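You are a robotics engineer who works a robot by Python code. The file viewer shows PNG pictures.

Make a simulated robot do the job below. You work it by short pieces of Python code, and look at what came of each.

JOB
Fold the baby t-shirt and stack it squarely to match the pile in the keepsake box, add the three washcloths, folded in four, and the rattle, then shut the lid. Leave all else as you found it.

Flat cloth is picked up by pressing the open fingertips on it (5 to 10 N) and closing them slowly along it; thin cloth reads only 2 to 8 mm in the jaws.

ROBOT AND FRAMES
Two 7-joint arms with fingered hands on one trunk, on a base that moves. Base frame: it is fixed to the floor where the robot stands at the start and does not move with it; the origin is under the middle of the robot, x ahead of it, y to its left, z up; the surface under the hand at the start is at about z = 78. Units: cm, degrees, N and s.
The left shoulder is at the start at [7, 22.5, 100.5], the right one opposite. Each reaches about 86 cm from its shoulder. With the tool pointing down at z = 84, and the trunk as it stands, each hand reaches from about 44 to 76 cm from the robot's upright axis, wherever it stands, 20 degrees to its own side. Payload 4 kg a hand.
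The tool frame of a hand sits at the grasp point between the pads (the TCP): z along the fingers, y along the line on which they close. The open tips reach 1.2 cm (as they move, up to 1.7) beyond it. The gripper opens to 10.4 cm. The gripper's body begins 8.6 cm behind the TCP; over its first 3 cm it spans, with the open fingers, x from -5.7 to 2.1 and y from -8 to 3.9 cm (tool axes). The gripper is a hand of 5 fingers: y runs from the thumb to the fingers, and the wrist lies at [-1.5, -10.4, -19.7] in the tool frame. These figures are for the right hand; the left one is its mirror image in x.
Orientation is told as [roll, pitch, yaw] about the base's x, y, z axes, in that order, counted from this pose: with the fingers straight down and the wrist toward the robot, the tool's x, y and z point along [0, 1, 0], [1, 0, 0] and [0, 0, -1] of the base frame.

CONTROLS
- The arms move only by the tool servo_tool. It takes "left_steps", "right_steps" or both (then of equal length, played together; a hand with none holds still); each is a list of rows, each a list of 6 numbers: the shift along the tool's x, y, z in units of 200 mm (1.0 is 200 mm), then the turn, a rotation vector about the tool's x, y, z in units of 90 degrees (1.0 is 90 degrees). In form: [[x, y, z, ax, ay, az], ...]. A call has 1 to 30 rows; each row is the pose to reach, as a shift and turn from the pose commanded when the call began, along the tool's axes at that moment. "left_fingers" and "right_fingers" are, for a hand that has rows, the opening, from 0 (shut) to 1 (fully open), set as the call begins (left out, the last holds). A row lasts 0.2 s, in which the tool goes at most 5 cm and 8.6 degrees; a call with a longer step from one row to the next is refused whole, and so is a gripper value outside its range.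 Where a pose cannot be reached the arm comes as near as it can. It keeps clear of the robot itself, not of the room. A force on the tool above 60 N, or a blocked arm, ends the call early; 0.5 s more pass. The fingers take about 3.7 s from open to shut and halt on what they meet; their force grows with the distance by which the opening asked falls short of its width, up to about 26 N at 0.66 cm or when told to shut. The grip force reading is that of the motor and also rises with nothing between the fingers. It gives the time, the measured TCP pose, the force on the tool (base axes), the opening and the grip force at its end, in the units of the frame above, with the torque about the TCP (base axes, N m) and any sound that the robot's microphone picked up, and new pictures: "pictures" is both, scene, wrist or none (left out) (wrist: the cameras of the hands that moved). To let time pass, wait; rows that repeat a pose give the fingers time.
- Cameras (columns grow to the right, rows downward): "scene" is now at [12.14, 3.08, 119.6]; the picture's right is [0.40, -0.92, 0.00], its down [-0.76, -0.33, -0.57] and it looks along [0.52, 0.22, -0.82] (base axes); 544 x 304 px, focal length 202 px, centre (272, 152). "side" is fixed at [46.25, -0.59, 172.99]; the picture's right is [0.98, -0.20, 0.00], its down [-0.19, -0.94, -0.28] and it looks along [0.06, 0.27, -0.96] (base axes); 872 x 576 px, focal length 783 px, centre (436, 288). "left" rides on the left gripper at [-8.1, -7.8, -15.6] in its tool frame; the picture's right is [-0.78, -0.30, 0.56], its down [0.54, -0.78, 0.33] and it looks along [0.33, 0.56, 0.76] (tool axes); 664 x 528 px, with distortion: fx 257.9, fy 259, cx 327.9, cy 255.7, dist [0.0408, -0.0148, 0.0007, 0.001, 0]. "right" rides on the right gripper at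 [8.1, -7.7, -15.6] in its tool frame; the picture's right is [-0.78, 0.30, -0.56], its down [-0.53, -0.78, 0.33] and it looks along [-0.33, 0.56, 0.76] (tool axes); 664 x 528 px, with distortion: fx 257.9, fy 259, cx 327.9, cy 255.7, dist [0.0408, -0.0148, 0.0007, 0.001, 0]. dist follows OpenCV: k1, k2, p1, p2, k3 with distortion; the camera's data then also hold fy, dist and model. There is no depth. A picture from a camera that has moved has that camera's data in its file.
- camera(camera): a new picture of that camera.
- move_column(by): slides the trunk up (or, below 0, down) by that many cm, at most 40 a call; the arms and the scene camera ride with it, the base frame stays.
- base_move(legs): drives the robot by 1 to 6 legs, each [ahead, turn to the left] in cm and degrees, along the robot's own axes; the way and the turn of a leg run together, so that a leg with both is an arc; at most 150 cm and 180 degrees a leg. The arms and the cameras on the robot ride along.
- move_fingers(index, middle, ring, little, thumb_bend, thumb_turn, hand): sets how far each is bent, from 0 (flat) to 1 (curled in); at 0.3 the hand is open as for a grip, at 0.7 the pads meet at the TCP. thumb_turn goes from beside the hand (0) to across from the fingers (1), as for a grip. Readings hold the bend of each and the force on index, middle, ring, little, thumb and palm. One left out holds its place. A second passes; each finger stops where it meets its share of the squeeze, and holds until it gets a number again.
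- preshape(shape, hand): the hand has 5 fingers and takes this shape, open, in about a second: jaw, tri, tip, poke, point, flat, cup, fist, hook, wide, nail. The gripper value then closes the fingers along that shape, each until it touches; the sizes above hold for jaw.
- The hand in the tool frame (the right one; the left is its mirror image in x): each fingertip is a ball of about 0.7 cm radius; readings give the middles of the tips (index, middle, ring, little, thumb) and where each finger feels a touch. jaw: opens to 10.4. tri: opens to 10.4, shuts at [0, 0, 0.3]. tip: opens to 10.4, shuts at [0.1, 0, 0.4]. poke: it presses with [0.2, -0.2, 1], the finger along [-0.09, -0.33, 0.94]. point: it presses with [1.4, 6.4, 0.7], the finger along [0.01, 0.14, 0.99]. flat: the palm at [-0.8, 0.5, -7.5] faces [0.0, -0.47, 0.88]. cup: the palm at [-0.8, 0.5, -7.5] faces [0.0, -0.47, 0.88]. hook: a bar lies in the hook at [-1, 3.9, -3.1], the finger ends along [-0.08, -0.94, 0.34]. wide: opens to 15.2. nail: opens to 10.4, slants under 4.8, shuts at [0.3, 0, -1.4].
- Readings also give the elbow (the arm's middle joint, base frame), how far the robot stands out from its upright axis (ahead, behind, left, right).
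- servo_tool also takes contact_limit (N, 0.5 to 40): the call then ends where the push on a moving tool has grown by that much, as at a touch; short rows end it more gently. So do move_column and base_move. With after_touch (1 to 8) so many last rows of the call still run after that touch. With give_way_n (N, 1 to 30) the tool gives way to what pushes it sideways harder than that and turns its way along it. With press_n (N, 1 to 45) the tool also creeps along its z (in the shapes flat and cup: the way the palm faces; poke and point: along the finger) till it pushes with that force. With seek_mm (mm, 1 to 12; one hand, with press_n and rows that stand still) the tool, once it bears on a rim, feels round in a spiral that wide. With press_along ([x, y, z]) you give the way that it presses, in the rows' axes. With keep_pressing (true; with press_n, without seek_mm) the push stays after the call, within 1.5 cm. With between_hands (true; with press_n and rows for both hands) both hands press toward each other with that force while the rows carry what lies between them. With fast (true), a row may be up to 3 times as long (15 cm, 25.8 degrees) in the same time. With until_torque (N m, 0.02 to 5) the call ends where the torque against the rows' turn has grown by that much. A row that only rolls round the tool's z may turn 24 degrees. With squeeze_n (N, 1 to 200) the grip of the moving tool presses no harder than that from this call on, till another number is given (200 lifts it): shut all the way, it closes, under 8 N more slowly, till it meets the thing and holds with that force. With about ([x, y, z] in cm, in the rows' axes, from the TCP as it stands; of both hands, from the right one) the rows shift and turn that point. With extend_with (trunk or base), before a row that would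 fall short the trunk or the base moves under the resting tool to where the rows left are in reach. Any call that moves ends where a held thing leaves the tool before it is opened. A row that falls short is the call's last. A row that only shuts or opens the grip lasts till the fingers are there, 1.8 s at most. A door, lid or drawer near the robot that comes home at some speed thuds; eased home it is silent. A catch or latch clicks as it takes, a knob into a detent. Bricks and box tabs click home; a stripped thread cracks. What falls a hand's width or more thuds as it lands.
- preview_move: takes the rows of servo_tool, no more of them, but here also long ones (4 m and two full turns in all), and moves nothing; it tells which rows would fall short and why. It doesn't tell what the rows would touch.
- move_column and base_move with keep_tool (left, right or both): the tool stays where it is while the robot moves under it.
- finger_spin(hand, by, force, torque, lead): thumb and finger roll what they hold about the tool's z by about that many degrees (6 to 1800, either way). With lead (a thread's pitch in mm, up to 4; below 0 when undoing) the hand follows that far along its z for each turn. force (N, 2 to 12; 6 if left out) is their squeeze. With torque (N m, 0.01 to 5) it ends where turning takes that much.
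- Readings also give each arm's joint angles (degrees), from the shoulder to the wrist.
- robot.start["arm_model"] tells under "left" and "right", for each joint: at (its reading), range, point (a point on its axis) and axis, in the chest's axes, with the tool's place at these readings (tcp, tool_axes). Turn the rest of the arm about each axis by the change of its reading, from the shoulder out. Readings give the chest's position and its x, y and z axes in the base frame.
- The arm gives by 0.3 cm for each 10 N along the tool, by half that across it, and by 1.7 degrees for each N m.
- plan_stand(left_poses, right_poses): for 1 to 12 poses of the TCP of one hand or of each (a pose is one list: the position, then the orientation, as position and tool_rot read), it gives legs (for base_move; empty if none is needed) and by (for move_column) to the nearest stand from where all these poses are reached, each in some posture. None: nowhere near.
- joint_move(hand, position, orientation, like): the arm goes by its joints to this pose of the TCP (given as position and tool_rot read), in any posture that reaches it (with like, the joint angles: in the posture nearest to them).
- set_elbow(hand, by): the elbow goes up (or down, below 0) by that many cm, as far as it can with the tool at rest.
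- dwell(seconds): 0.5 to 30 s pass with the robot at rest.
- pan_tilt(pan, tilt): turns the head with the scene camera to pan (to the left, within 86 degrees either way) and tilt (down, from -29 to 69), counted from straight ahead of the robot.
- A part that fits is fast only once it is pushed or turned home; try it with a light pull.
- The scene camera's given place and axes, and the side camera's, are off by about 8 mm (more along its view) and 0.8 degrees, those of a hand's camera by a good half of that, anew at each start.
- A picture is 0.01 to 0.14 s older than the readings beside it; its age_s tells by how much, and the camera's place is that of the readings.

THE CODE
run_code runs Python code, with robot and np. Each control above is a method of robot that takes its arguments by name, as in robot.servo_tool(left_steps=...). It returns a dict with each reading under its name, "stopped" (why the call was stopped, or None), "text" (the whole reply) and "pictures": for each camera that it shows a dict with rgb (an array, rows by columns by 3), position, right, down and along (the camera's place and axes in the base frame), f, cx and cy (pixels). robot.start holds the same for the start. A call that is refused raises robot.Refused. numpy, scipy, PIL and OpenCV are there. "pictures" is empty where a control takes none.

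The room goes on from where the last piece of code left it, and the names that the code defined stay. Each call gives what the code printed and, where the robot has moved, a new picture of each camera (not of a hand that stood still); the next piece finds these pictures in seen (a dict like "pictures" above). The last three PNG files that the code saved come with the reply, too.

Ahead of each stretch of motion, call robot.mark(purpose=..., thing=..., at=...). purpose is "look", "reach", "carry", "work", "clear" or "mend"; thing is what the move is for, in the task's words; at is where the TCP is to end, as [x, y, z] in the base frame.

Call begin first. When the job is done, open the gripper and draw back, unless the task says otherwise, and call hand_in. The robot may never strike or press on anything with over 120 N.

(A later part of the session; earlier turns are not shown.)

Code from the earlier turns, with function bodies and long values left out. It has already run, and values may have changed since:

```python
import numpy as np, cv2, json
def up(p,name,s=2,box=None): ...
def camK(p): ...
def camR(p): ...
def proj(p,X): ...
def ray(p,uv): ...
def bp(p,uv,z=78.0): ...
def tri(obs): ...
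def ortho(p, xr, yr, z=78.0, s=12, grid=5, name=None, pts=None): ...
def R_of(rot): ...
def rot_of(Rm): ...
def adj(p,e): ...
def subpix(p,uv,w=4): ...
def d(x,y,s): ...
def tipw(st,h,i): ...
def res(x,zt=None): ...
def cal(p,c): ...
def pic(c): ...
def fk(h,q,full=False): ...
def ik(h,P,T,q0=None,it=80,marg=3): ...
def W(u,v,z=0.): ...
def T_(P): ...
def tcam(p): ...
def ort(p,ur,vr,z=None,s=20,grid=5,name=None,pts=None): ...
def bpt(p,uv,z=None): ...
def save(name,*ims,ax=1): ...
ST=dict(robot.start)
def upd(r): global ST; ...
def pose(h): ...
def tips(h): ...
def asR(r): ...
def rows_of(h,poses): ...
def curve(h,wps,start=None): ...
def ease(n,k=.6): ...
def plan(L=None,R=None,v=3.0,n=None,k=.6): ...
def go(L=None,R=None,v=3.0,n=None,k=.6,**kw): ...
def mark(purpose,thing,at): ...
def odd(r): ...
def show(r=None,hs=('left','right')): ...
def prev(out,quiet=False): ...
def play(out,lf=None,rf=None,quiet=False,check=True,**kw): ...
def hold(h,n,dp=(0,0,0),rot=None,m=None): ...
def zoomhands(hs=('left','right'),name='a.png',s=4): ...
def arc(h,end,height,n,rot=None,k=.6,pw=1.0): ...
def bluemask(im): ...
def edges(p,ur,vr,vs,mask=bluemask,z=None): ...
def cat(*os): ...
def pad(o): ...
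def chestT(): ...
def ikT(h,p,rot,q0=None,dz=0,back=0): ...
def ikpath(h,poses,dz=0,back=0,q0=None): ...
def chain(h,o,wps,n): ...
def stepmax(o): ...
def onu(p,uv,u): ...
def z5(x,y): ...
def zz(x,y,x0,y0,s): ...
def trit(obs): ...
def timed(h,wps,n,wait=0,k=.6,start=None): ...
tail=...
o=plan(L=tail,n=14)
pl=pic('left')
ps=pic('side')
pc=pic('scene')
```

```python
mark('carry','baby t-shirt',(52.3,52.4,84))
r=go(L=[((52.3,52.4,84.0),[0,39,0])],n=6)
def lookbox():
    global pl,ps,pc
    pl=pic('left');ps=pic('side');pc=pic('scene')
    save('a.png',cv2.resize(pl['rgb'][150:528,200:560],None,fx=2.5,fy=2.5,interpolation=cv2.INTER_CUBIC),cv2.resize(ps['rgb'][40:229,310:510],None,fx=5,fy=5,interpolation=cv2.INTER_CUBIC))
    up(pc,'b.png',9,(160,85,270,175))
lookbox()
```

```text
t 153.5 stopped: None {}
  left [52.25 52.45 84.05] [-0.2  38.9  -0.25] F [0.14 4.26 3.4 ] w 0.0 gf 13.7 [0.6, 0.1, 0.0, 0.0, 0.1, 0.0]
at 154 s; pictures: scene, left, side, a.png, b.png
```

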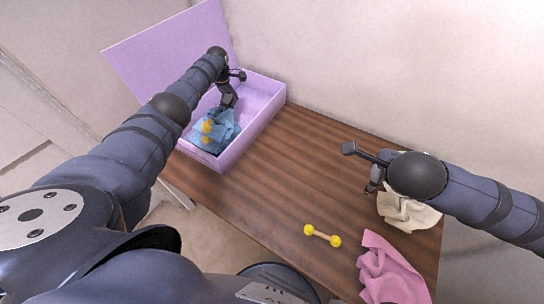

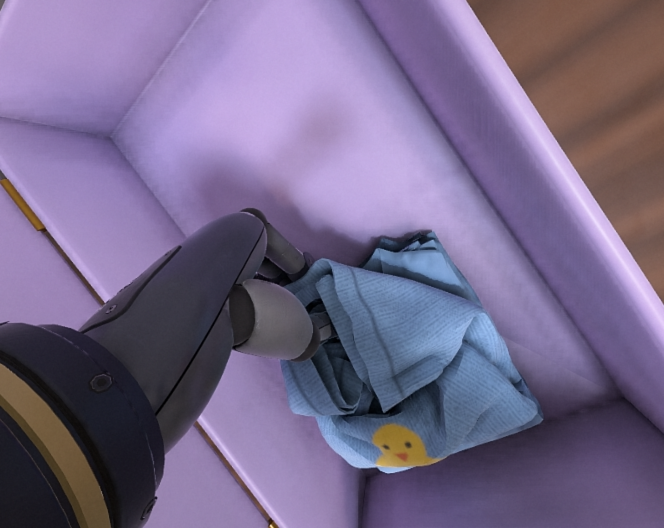

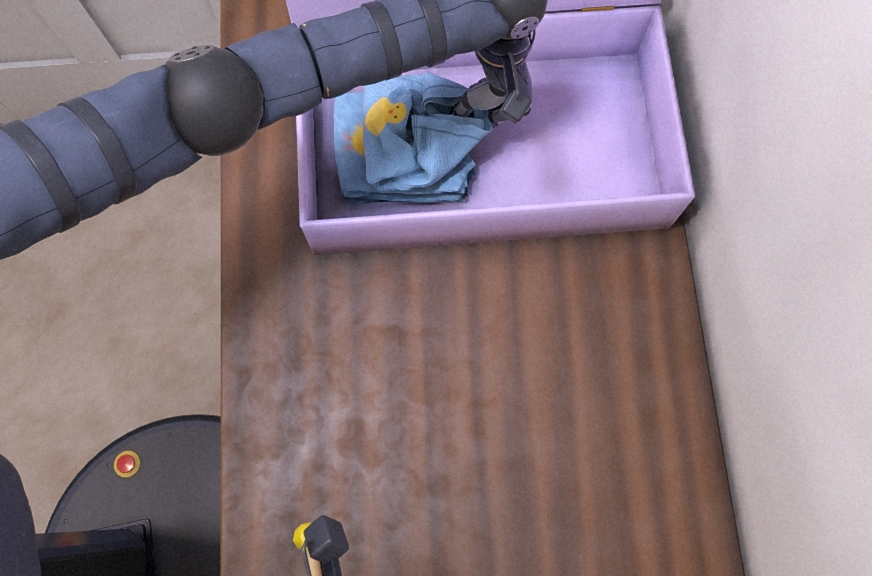

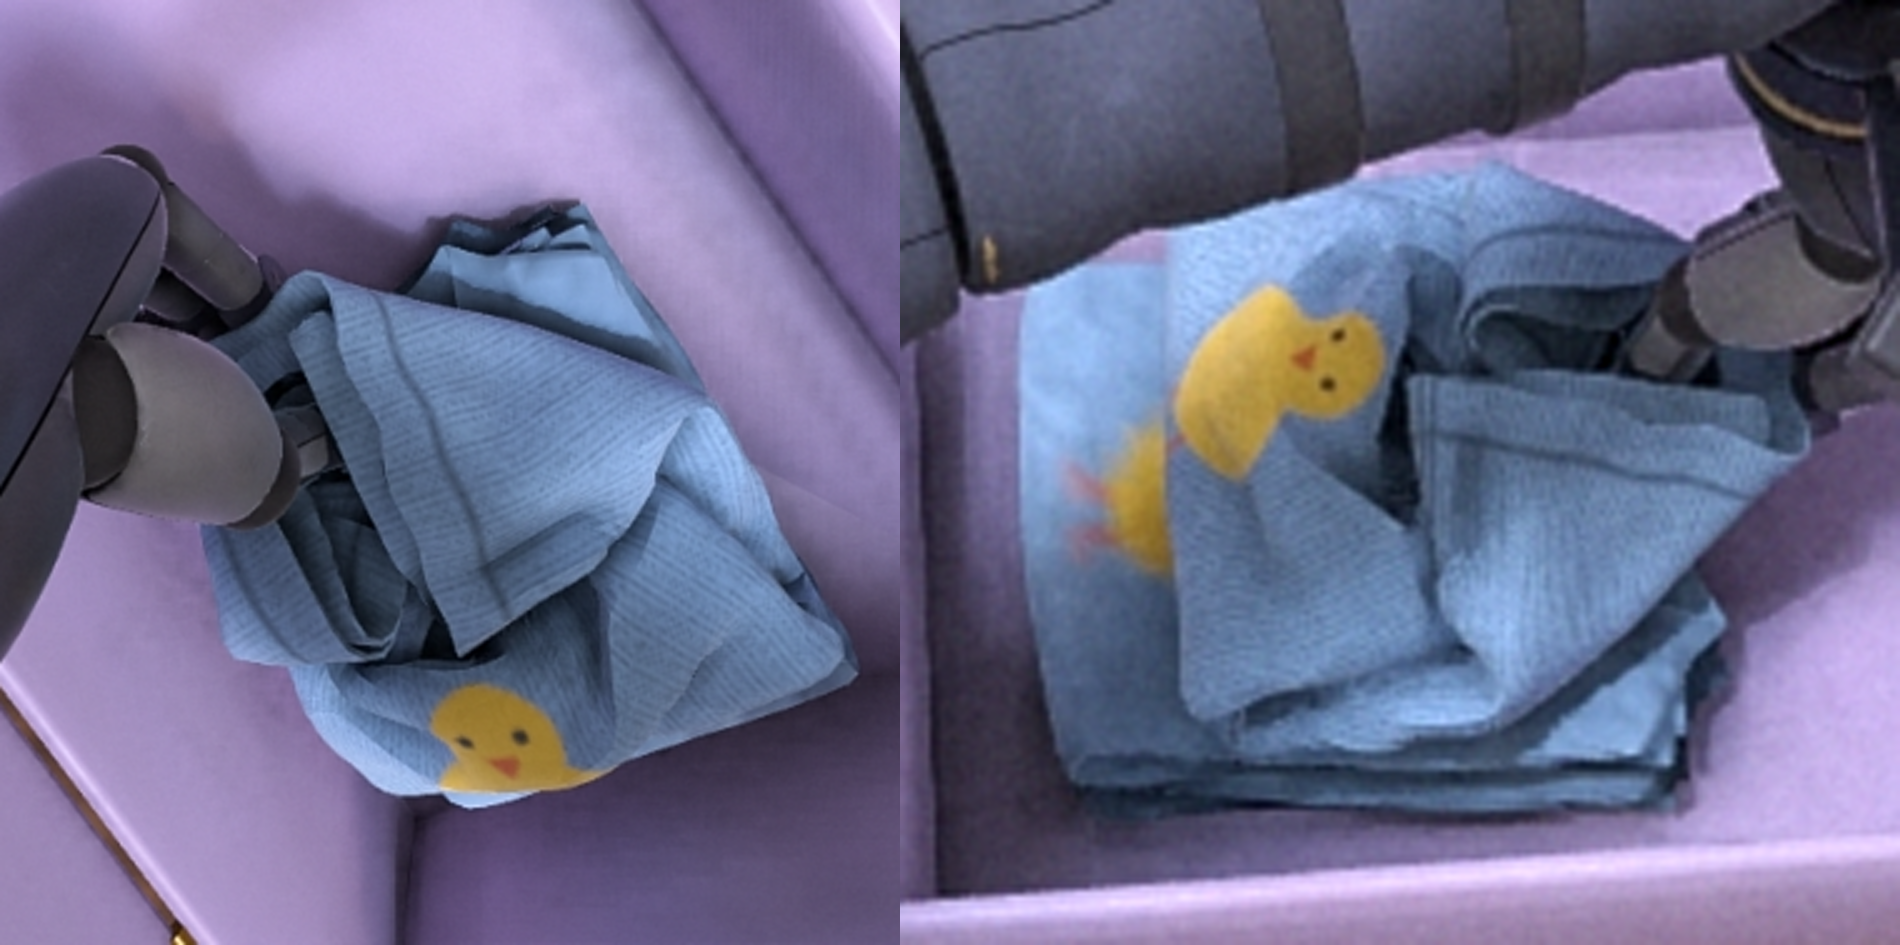

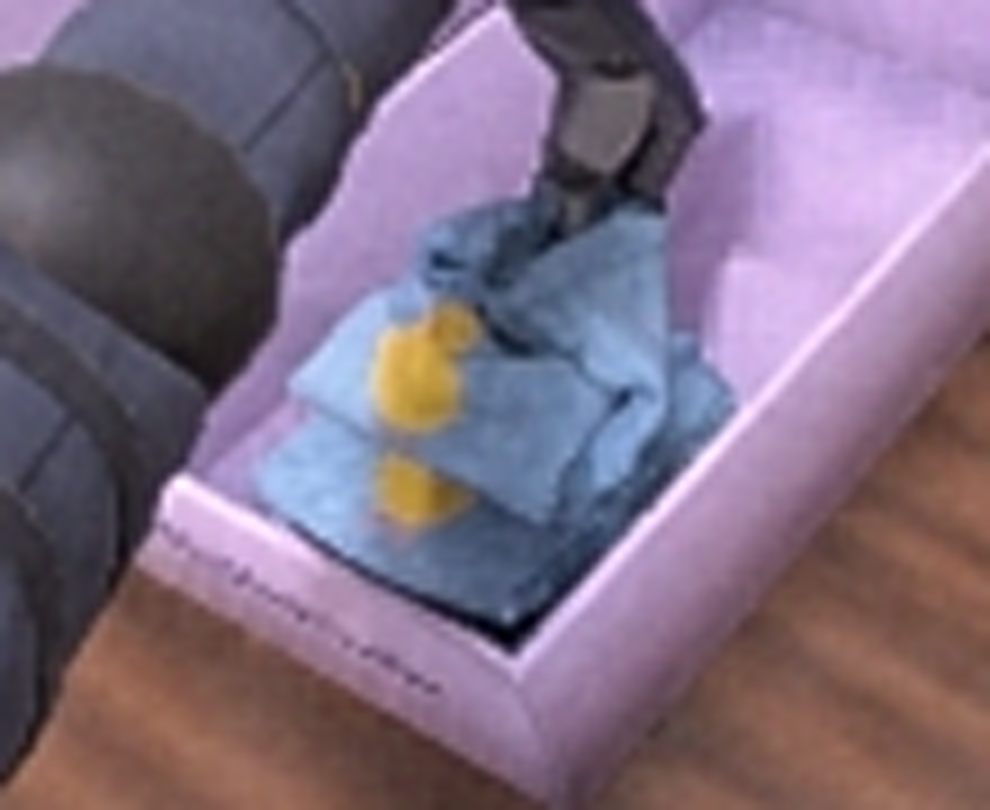

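```python
mark('clear','baby t-shirt',(55,52,93))
o=cat({'left':hold('left',3,(0.15,0,0.35))},{'left':timed('left',[((55.2,52.4,87.5),[0,30,0]),((55,52,93),[0,10,0])],7,start=(pose('left')[0]+np.array([.15,0,.35]),pose('left')[1]))})
r=play(o,lf=.22,squeeze_n=200)
lookbox()
```

```text
t 156.1 stopped: None {}
  left [54.98 51.94 92.95] [-0.   10.   -0.15] F [ 1.54  3.63 -0.4 ] w 2.4 gf 0.1 [0.1, 0.0, 0.1, 0.0, 0.0, 0.0]
at 156 s; pictures: scene, left, side, a.png, b.png
```

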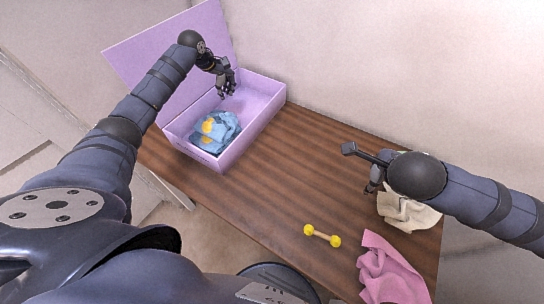

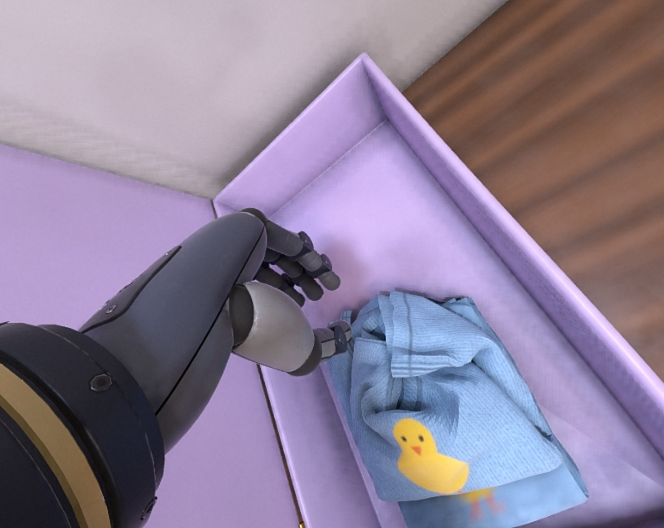

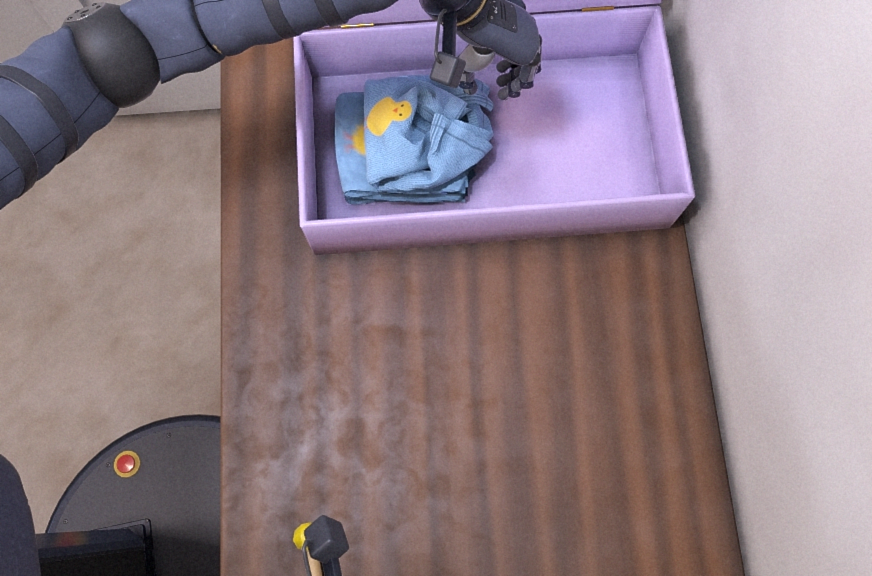

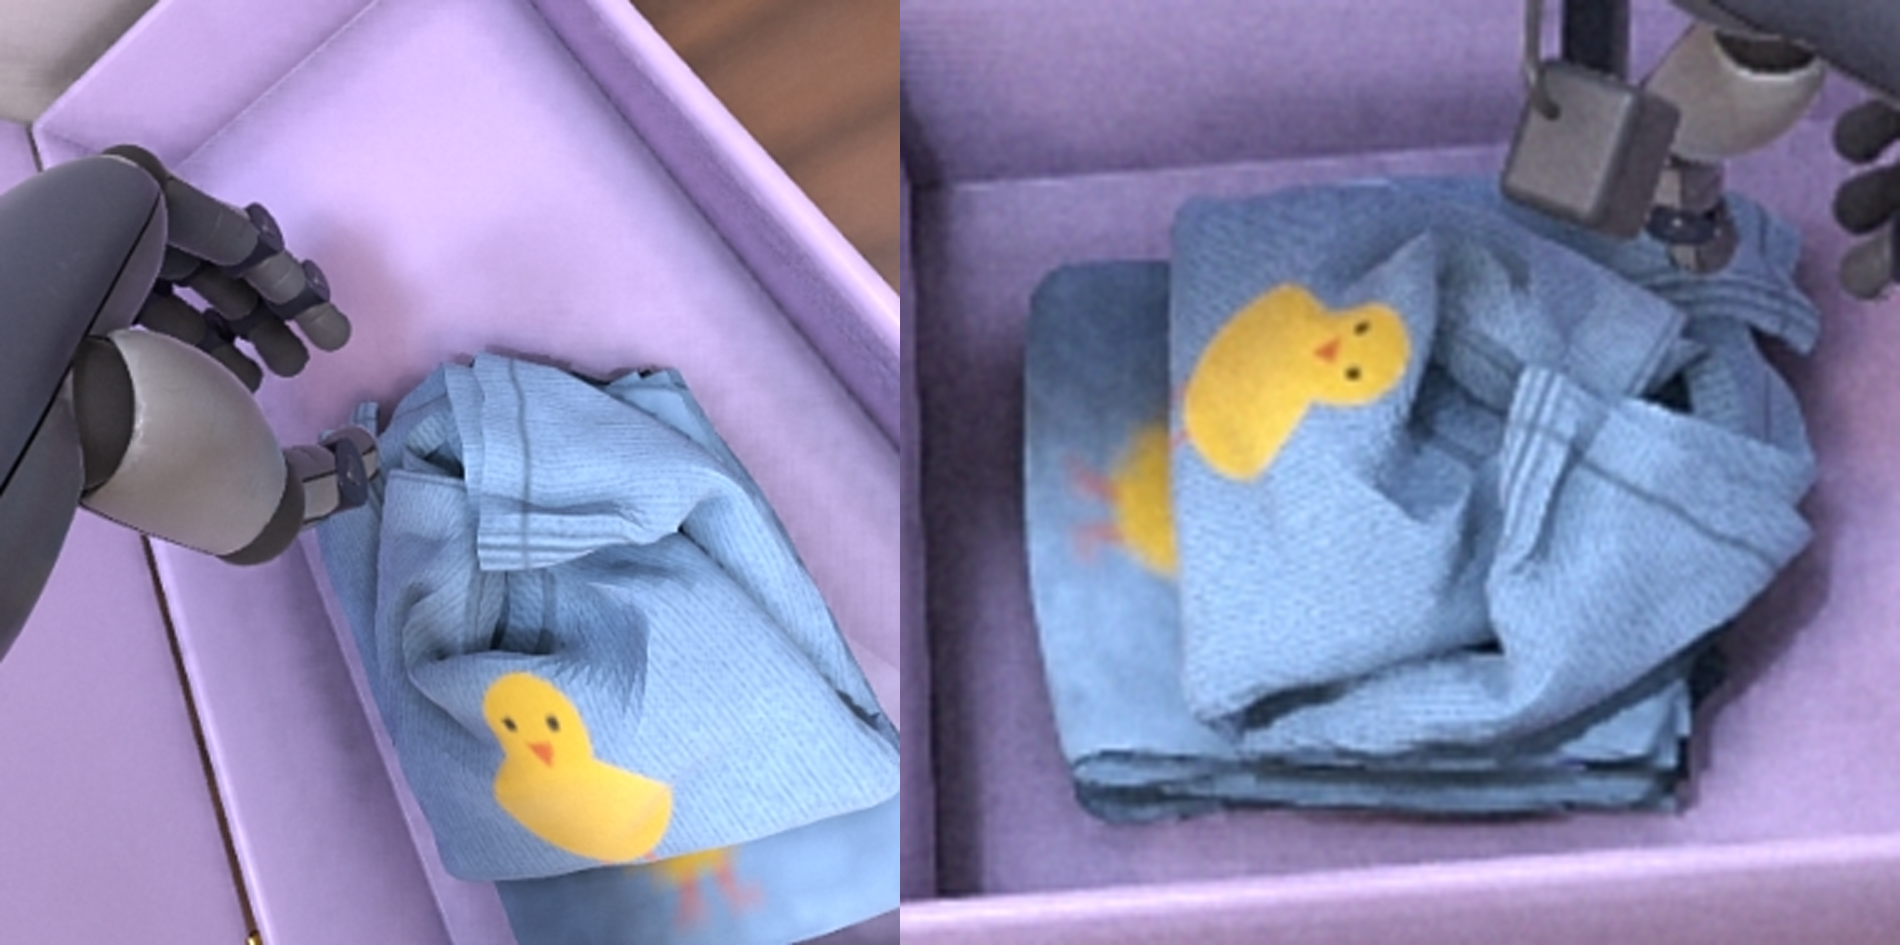

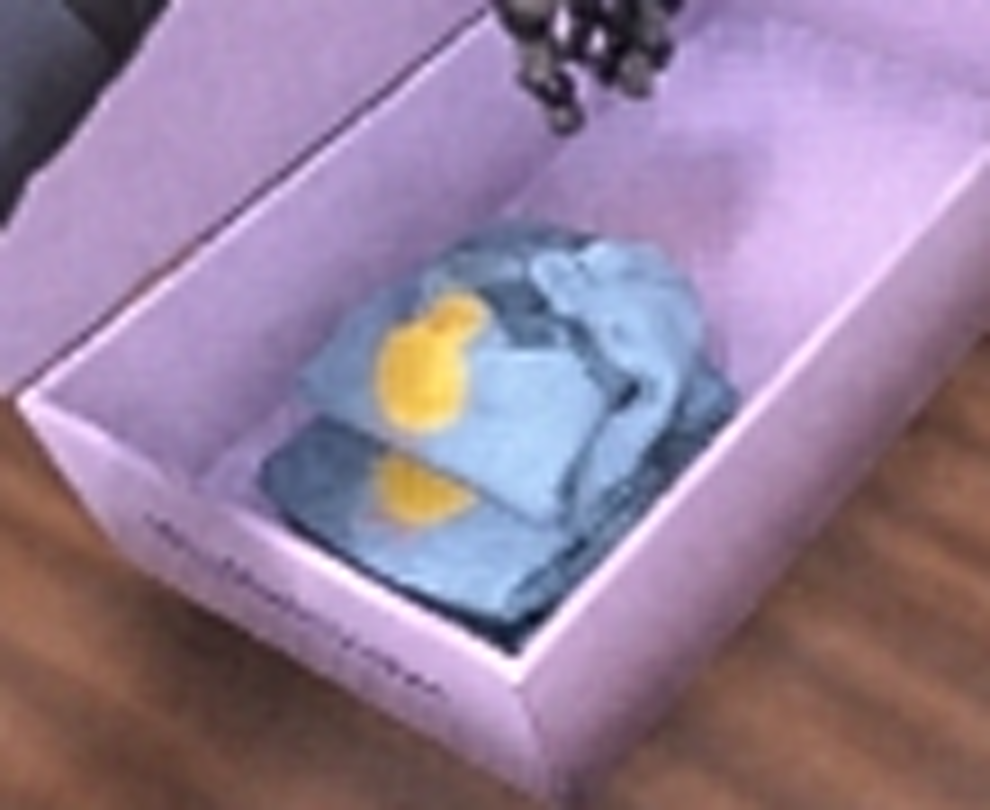

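```python
up(pl,'a.png',5,(320,270,580,528)); up(ps,'b.png',8,(345,60,505,210))
def L25(x,y): return zz(x,y,200,150,2.5)
def S5(x,y): return zz(x-900,y,310,40,5)
for n,a,b in [('wing tip',L25(480,568),S5(1530,367)),('wing seam/hemline',L25(528,570),S5(1512,412)),('wing inner corner',L25(682,530),S5(1490,590)),('hem far',L25(478,353),S5(1812,535)),('beak',L25(543,755),S5(1328,351)),('fold L',L25(447,873),S5(1178,208)),('fold R',L25(905,795),S5(1190,715)),('L shoulder',L25(385,478),S5(1682,315))]:
    print(n,trit([(pl,a),(ps,b)]))
```

```text
wing tip (array([48.95, 51.81, 88.27]), [[-0.0, -1.2], [-0.6, -0.3]])
wing seam/hemline (array([48.43, 50.27, 88.94]), [[-0.1, -0.9], [-0.4, -0.2]])
wing inner corner (array([47.69, 46.18, 87.82]), [[0.2, 0.8], [0.4, 0.1]])
hem far (array([56.08, 50.15, 81.4 ]), [[-0.4, -0.3], [-0.3, 0.2]])
beak (array([44.2 , 52.47, 88.48]), [[0.2, -0.4], [-0.1, -0.2]])
fold L (array([40.52, 59.67, 83.5 ]), [[0.6, -0.4], [-0.0, -0.5]])
fold R (array([40.04, 45.23, 84.3 ]), [[0.1, -2.6], [-1.0, -0.8]])
L shoulder (array([53.29, 56.6 , 81.55]), [[-0.3, -0.3], [-0.3, 0.1]])
at 156 s; pictures: a.png, b.png
```

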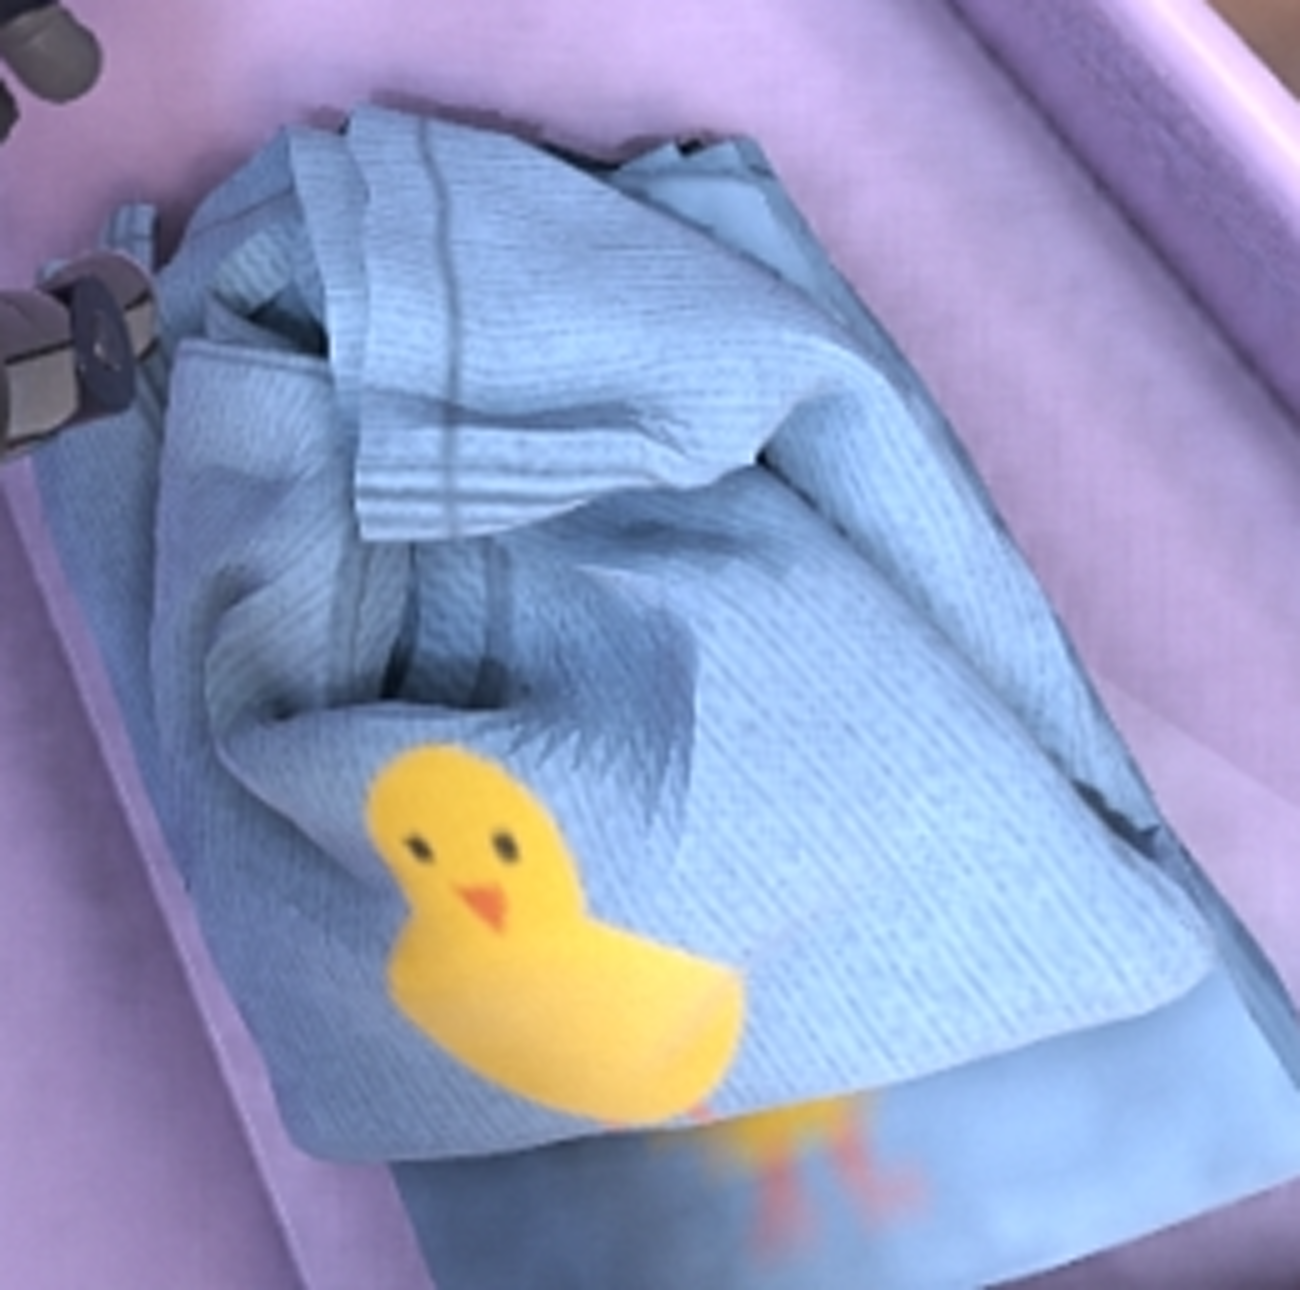

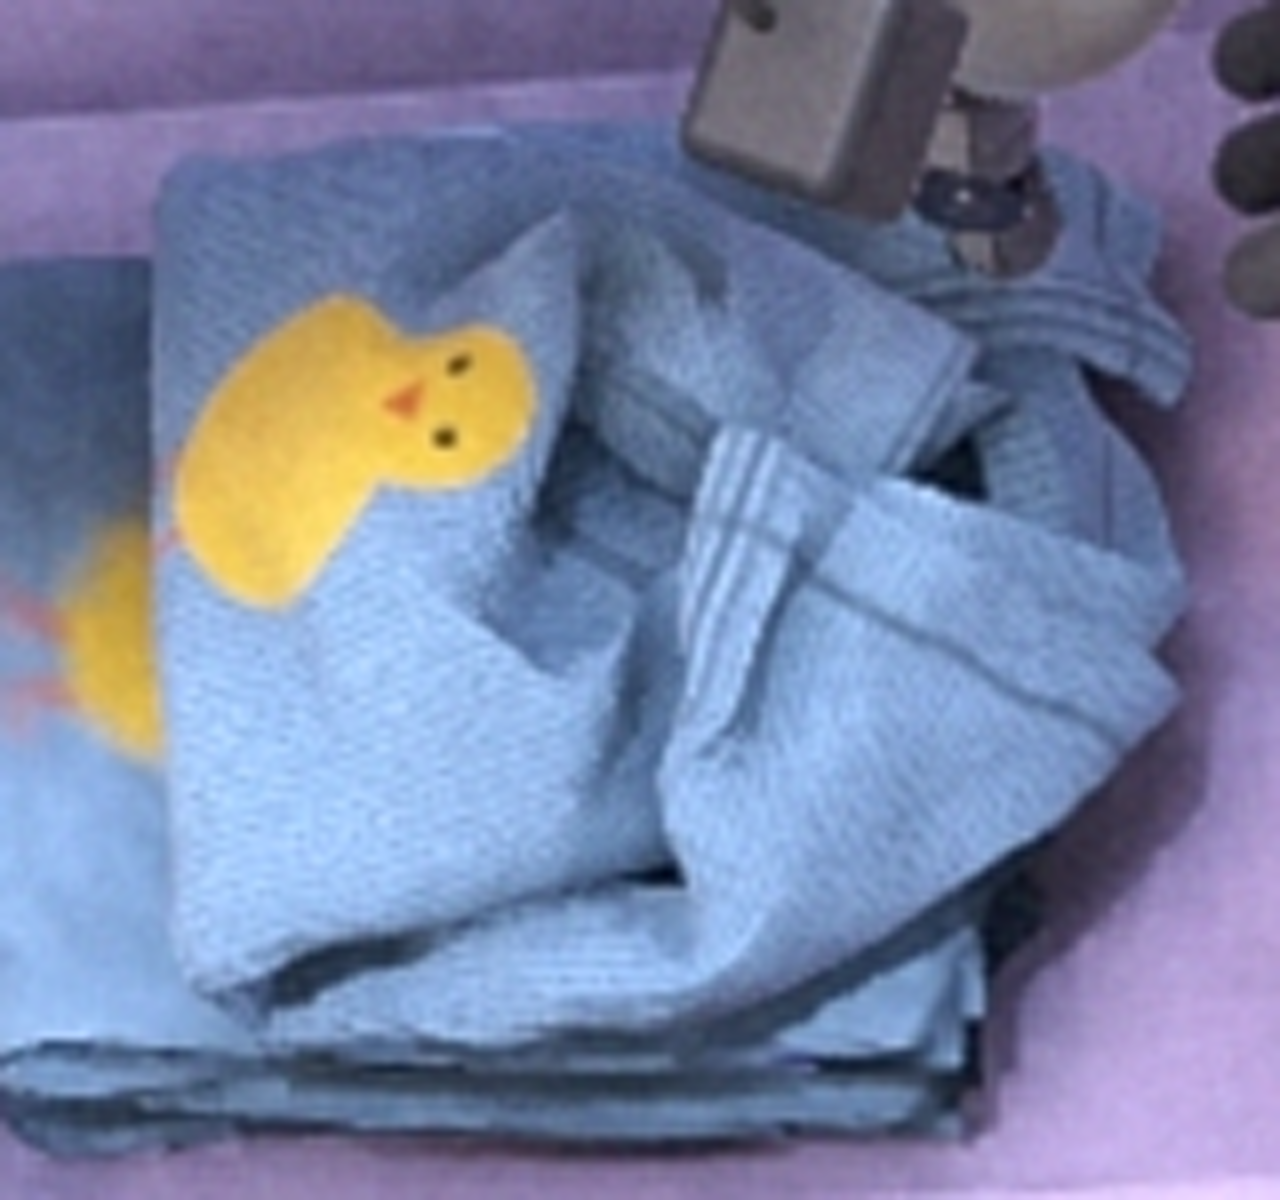

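```python
mark('mend','baby t-shirt',(49.5,49.7,87.7))
G=R_of([0,-22,10])
o=plan(L=[((48.5,49.9,93),[0,-12,6]),((48.0,49.6,90.5),G),((49.5,49.7,87.7),G)],v=2.2)
st=(np.array([49.5,49.7,87.7]),G)
nx=timed('left',[((53,45.5,89),[0,-10,-25]),((55.8,44.3,87.8),[0,0,-55]),((56.3,46,85.5),[0,3,-68]),((56.2,48.3,84),[0,5,-70])],14,start=st)
prev({'left':o['left']+nx})
r=play(o,lf=.29); print(tips('left')[[0,1,4]])
zoomhands(('left',))
```

```text
every row is in reach
t 158.9 stopped: None {}
  left [49.54 49.71 87.72] [  0.2  -22.2   10.05] F [1.13 2.87 0.7 ] w 3.04 gf 0.1 [0.1, 0.1, 0.0, 0.1, 0.0, 0.1]
[[51.8  49.45 88.21]
 [51.56 51.21 88.27]
 [47.57 49.36 86.56]]
at 159 s; pictures: scene, left, side, a.png
```

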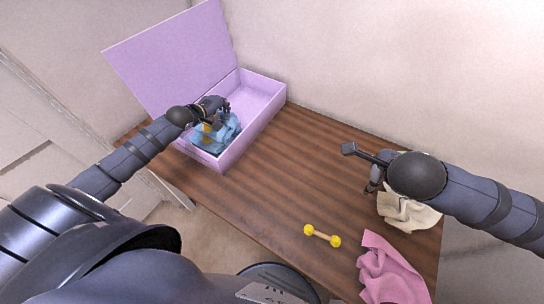

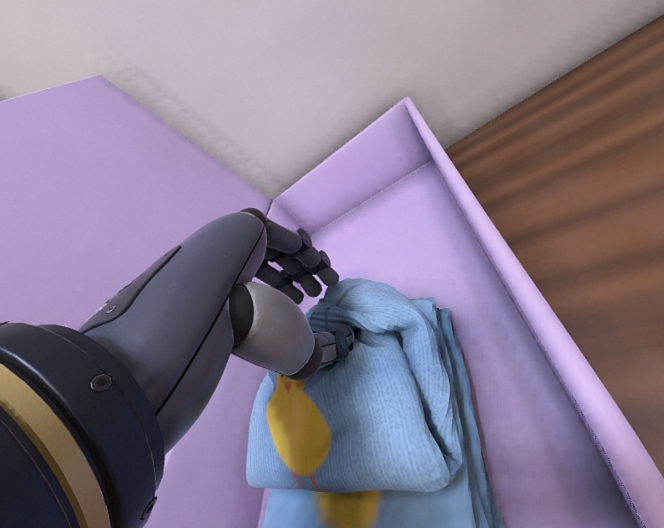

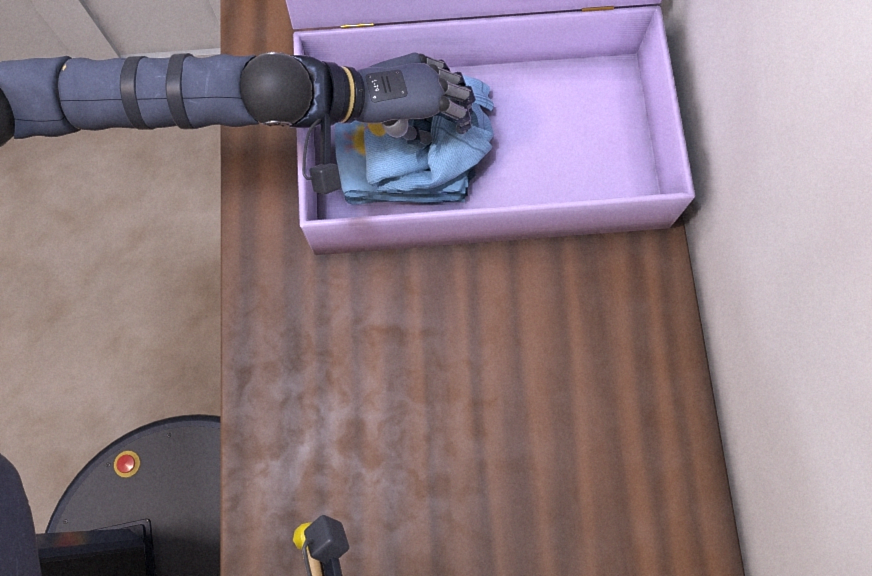

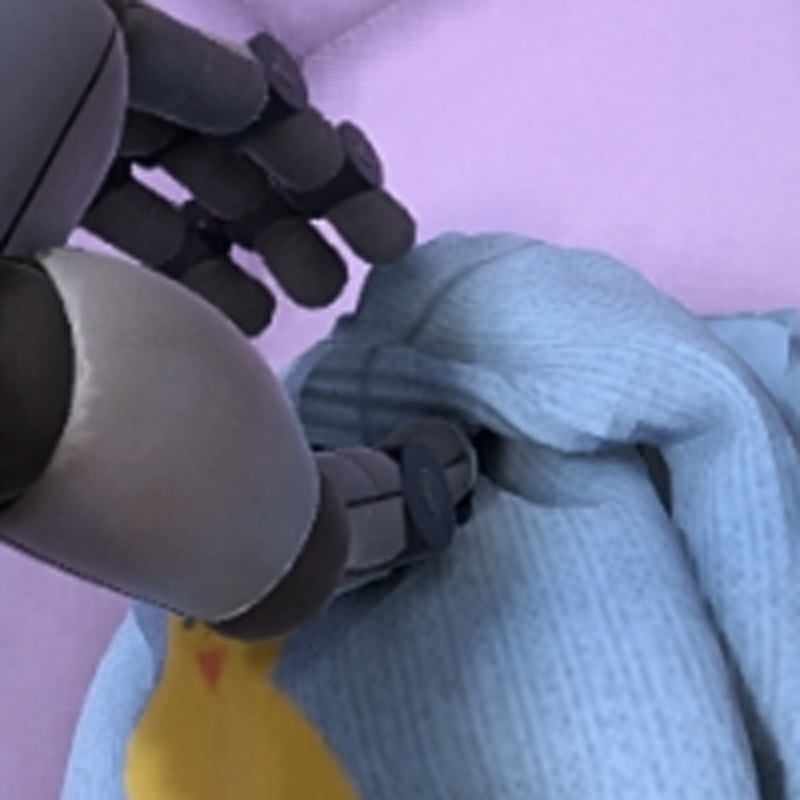

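```python
r=go(L=[((49.85,49.75,86.3),[0,2,10])],n=4); print(tips('left')[[0,1,4]])
r=play({'left':hold('left',6,(-.3,0,0))},lf=0,check=False); print(tips('left')[[0,1,4]])
zoomhands(('left',))
```

```text
t 160.0 stopped: None {}
  left [49.84 49.69 86.31] [-0.2   2.   10.15] F [0.56 3.4  0.9 ] w 3.04 gf 0.0 [0.0, 0.0, 0.0, 0.0, 0.0, 0.0]
[[52.11 49.43 85.87]
 [51.89 51.19 85.89]
 [47.58 49.28 86.07]]
t 163.1 stopped: None {}
  left [49.59 49.78 86.31] [-0.2   1.8  10.15] F [ 1.08  0.95 -0.5 ] w 0.0 gf 26.0 [0.0, 0.0, 0.0, 0.1, 0.0, 0.0]
[[50.11 49.25 85.92]
 [49.6  51.05 85.96]
 [48.93 49.86 86.01]]
at 163 s; pictures: scene, left, side, a.png
```

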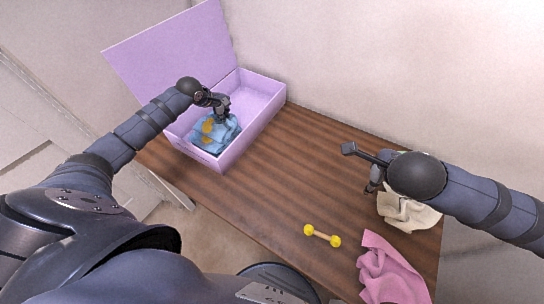

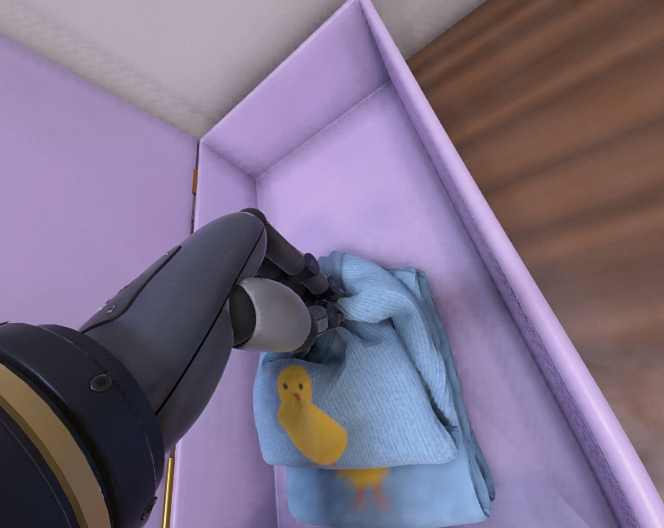

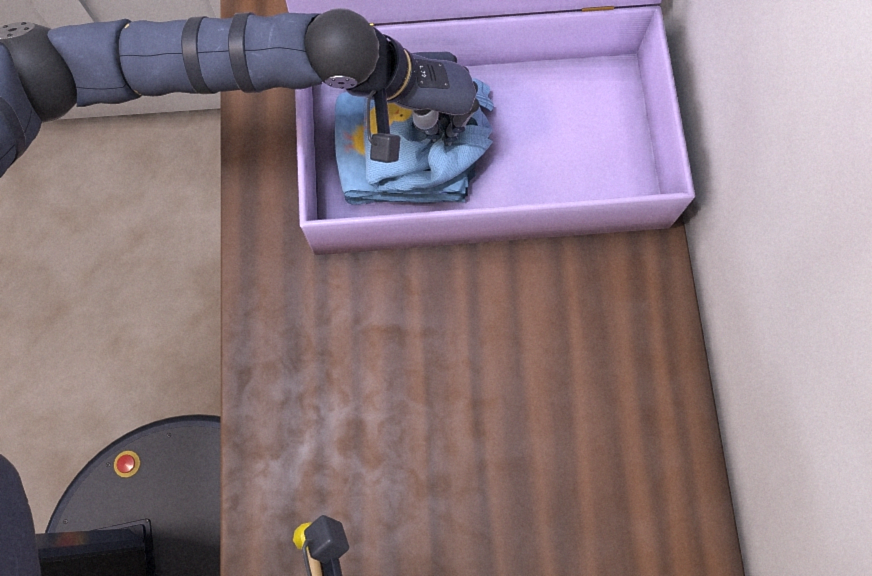

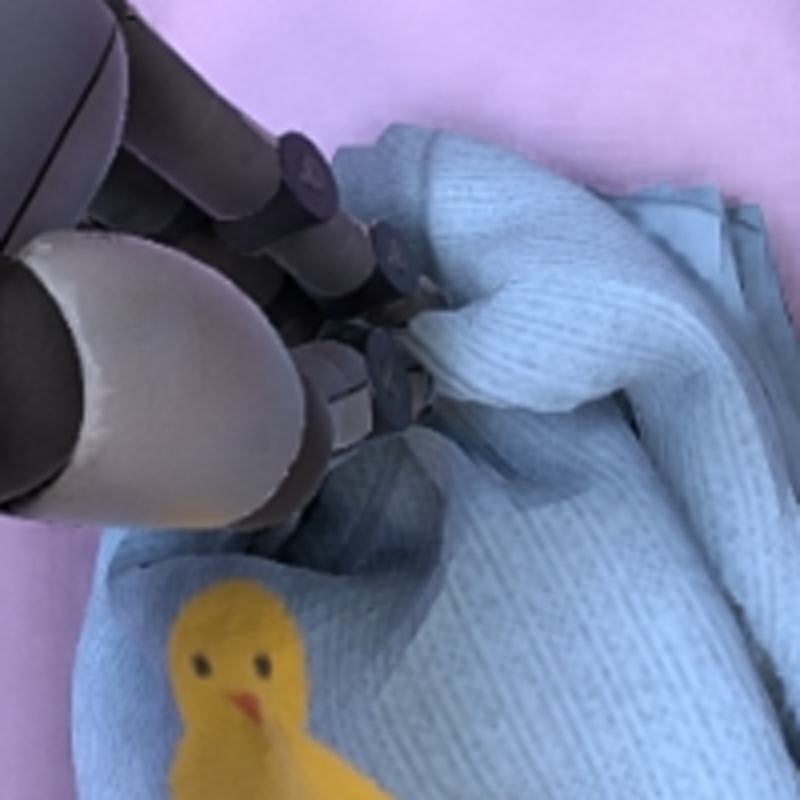

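```python
mark('mend','baby t-shirt',(55.3,45,86))
r=go(L=[((51.5,47.5,88),[0,0,-8]),((54,44.8,88),[0,0,-35]),((55.3,45.0,86.2),[0,2,-55])],n=11)
lookbox()
```

```text
t 166.0 stopped: None {}
  left [55.22 44.9  86.18] [ -0.1    2.2  -55.25] F [1.88 2.57 0.4 ] w 0.0 gf 26.1 [0.1, 0.0, 0.0, 0.0, 0.0, 0.0]
at 166 s; pictures: scene, left, side, a.png, b.png
```

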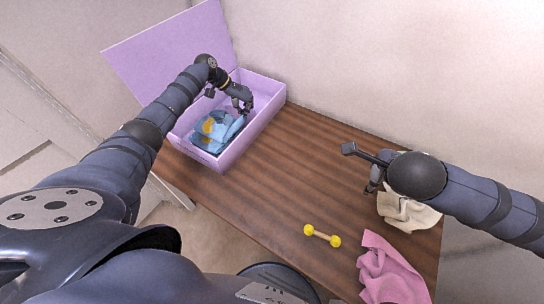

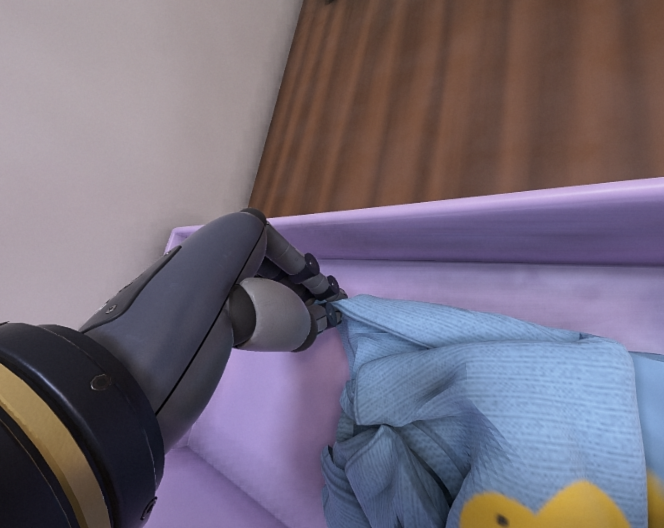

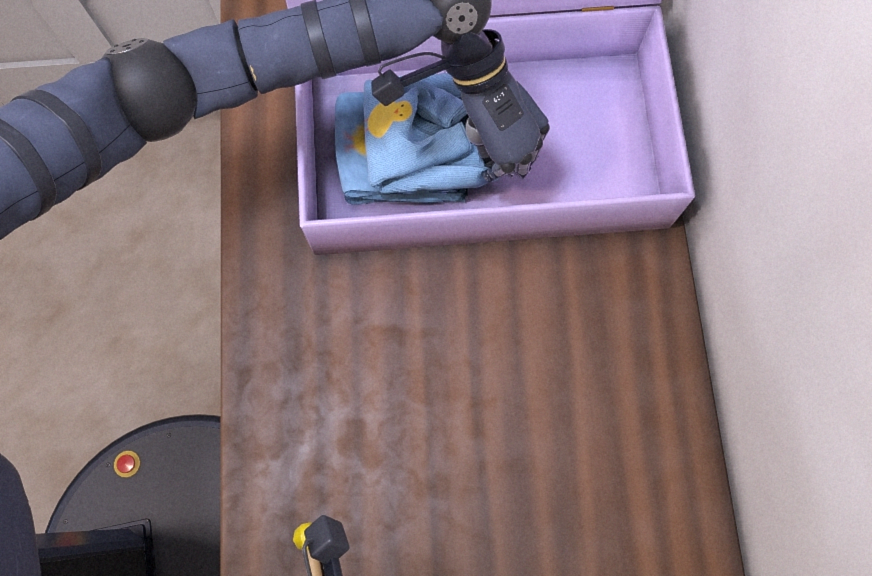

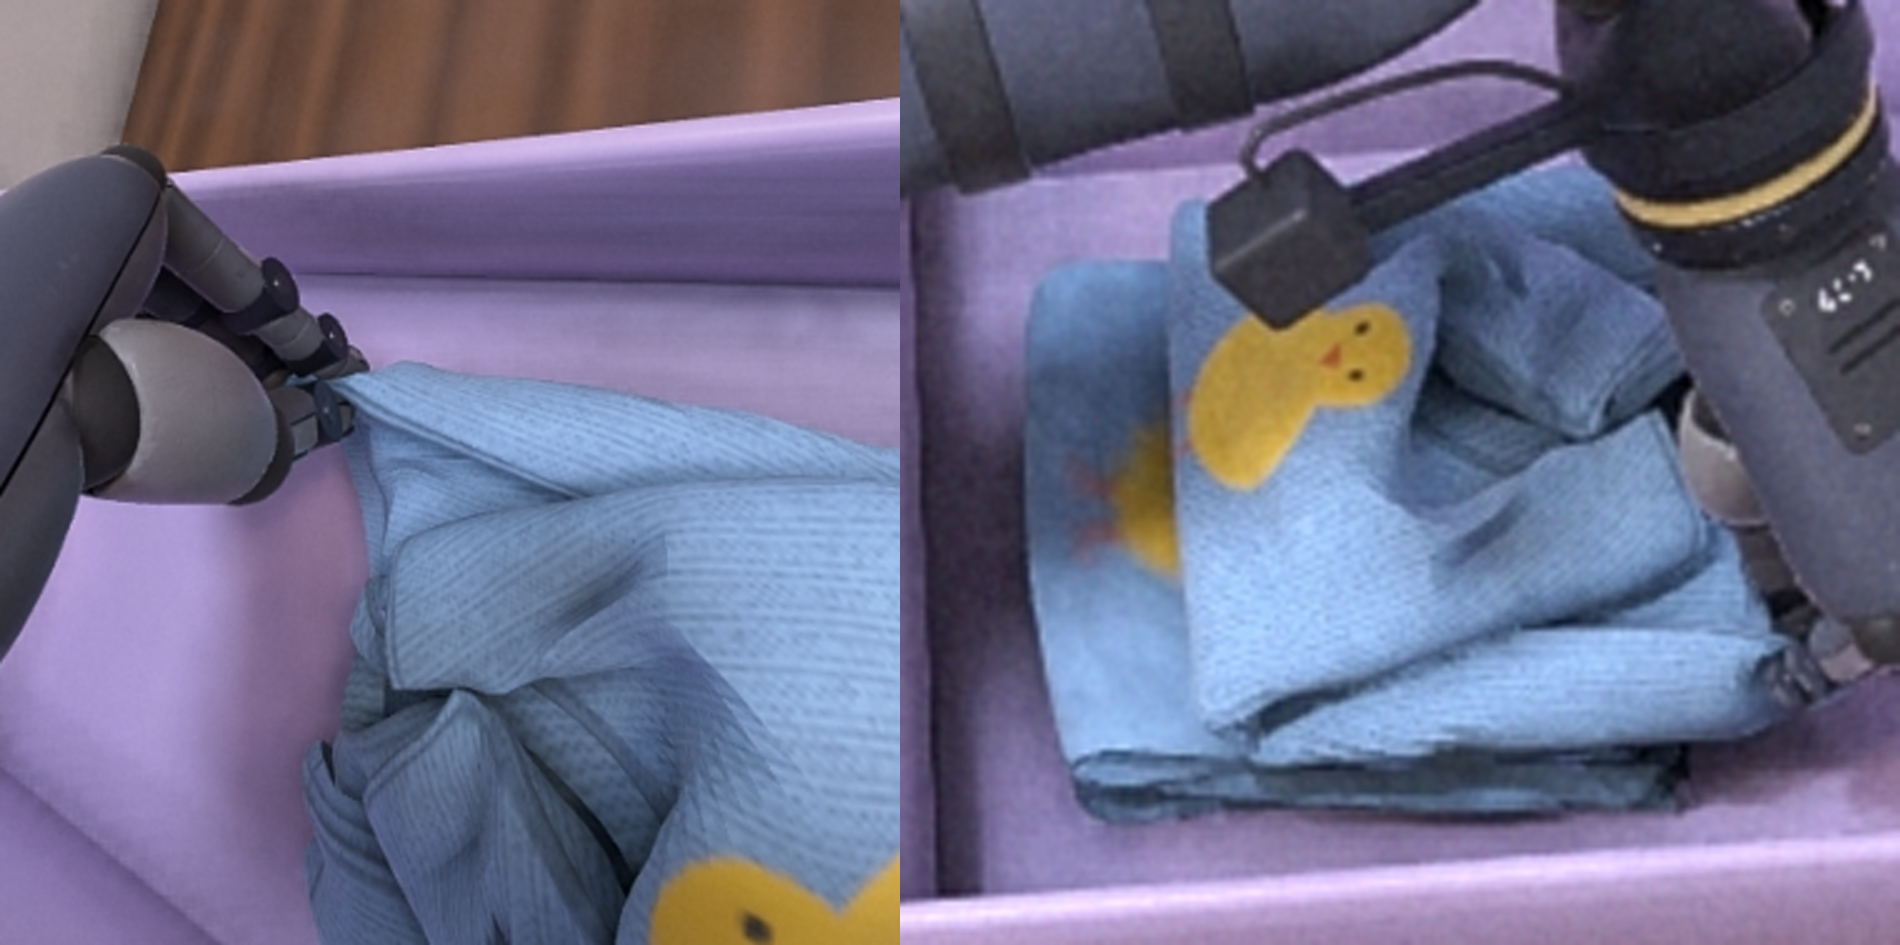

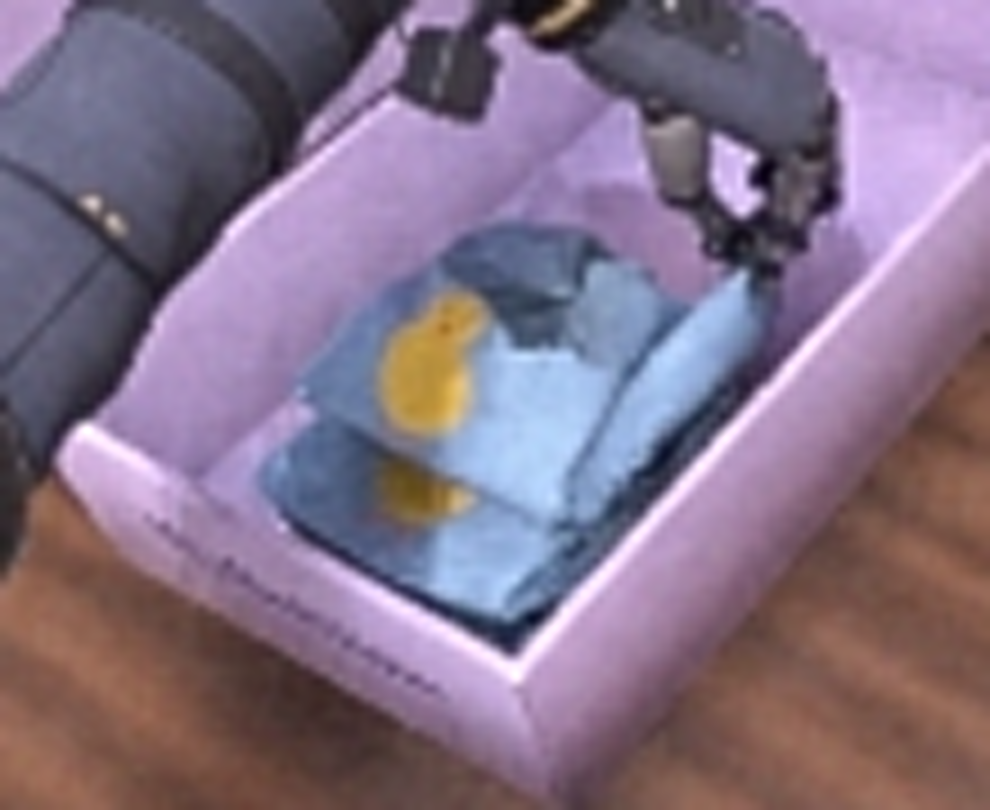

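```python
r=go(L=[((55.3,47.2,83.2),[0,0,-62])],n=5)
mark('clear','baby t-shirt',(55,50,92))
p,Rm=pose('left')
o=cat({'left':hold('left',2,(0.1,0,0.3))},{'left':timed('left',[((56,47.3,87),[0,0,-55]),((55,50,92.5),[0,4,-10])],9,start=(p+np.array([.1,0,.3]),Rm))})
r=play(o,lf=.2)
pl=pic('left');ps=pic('side');pc=pic('scene')
up(pl,'a.png',4,(300,270,580,528)); up(ps,'b.png',6,(330,60,510,210))
```

```text
t 167.9 stopped: None {}
  left [55.3  47.14 83.2 ] [ -0.1    0.   -61.75] F [ 1.1  -0.66  0.9 ] w 0.0 gf 26.2 [0.0, 0.0, 0.0, 0.0, 0.0, 0.0]
t 170.5 stopped: None {}
  left [55.06 50.09 92.48] [ 0.    3.7  -9.95] F [ 1.75  2.75 -0.8 ] w 2.12 gf 0.0 [0.0, 0.1, 0.0, 0.0, 0.1, 0.1]
at 170 s; pictures: scene, left, side, a.png, b.png
```

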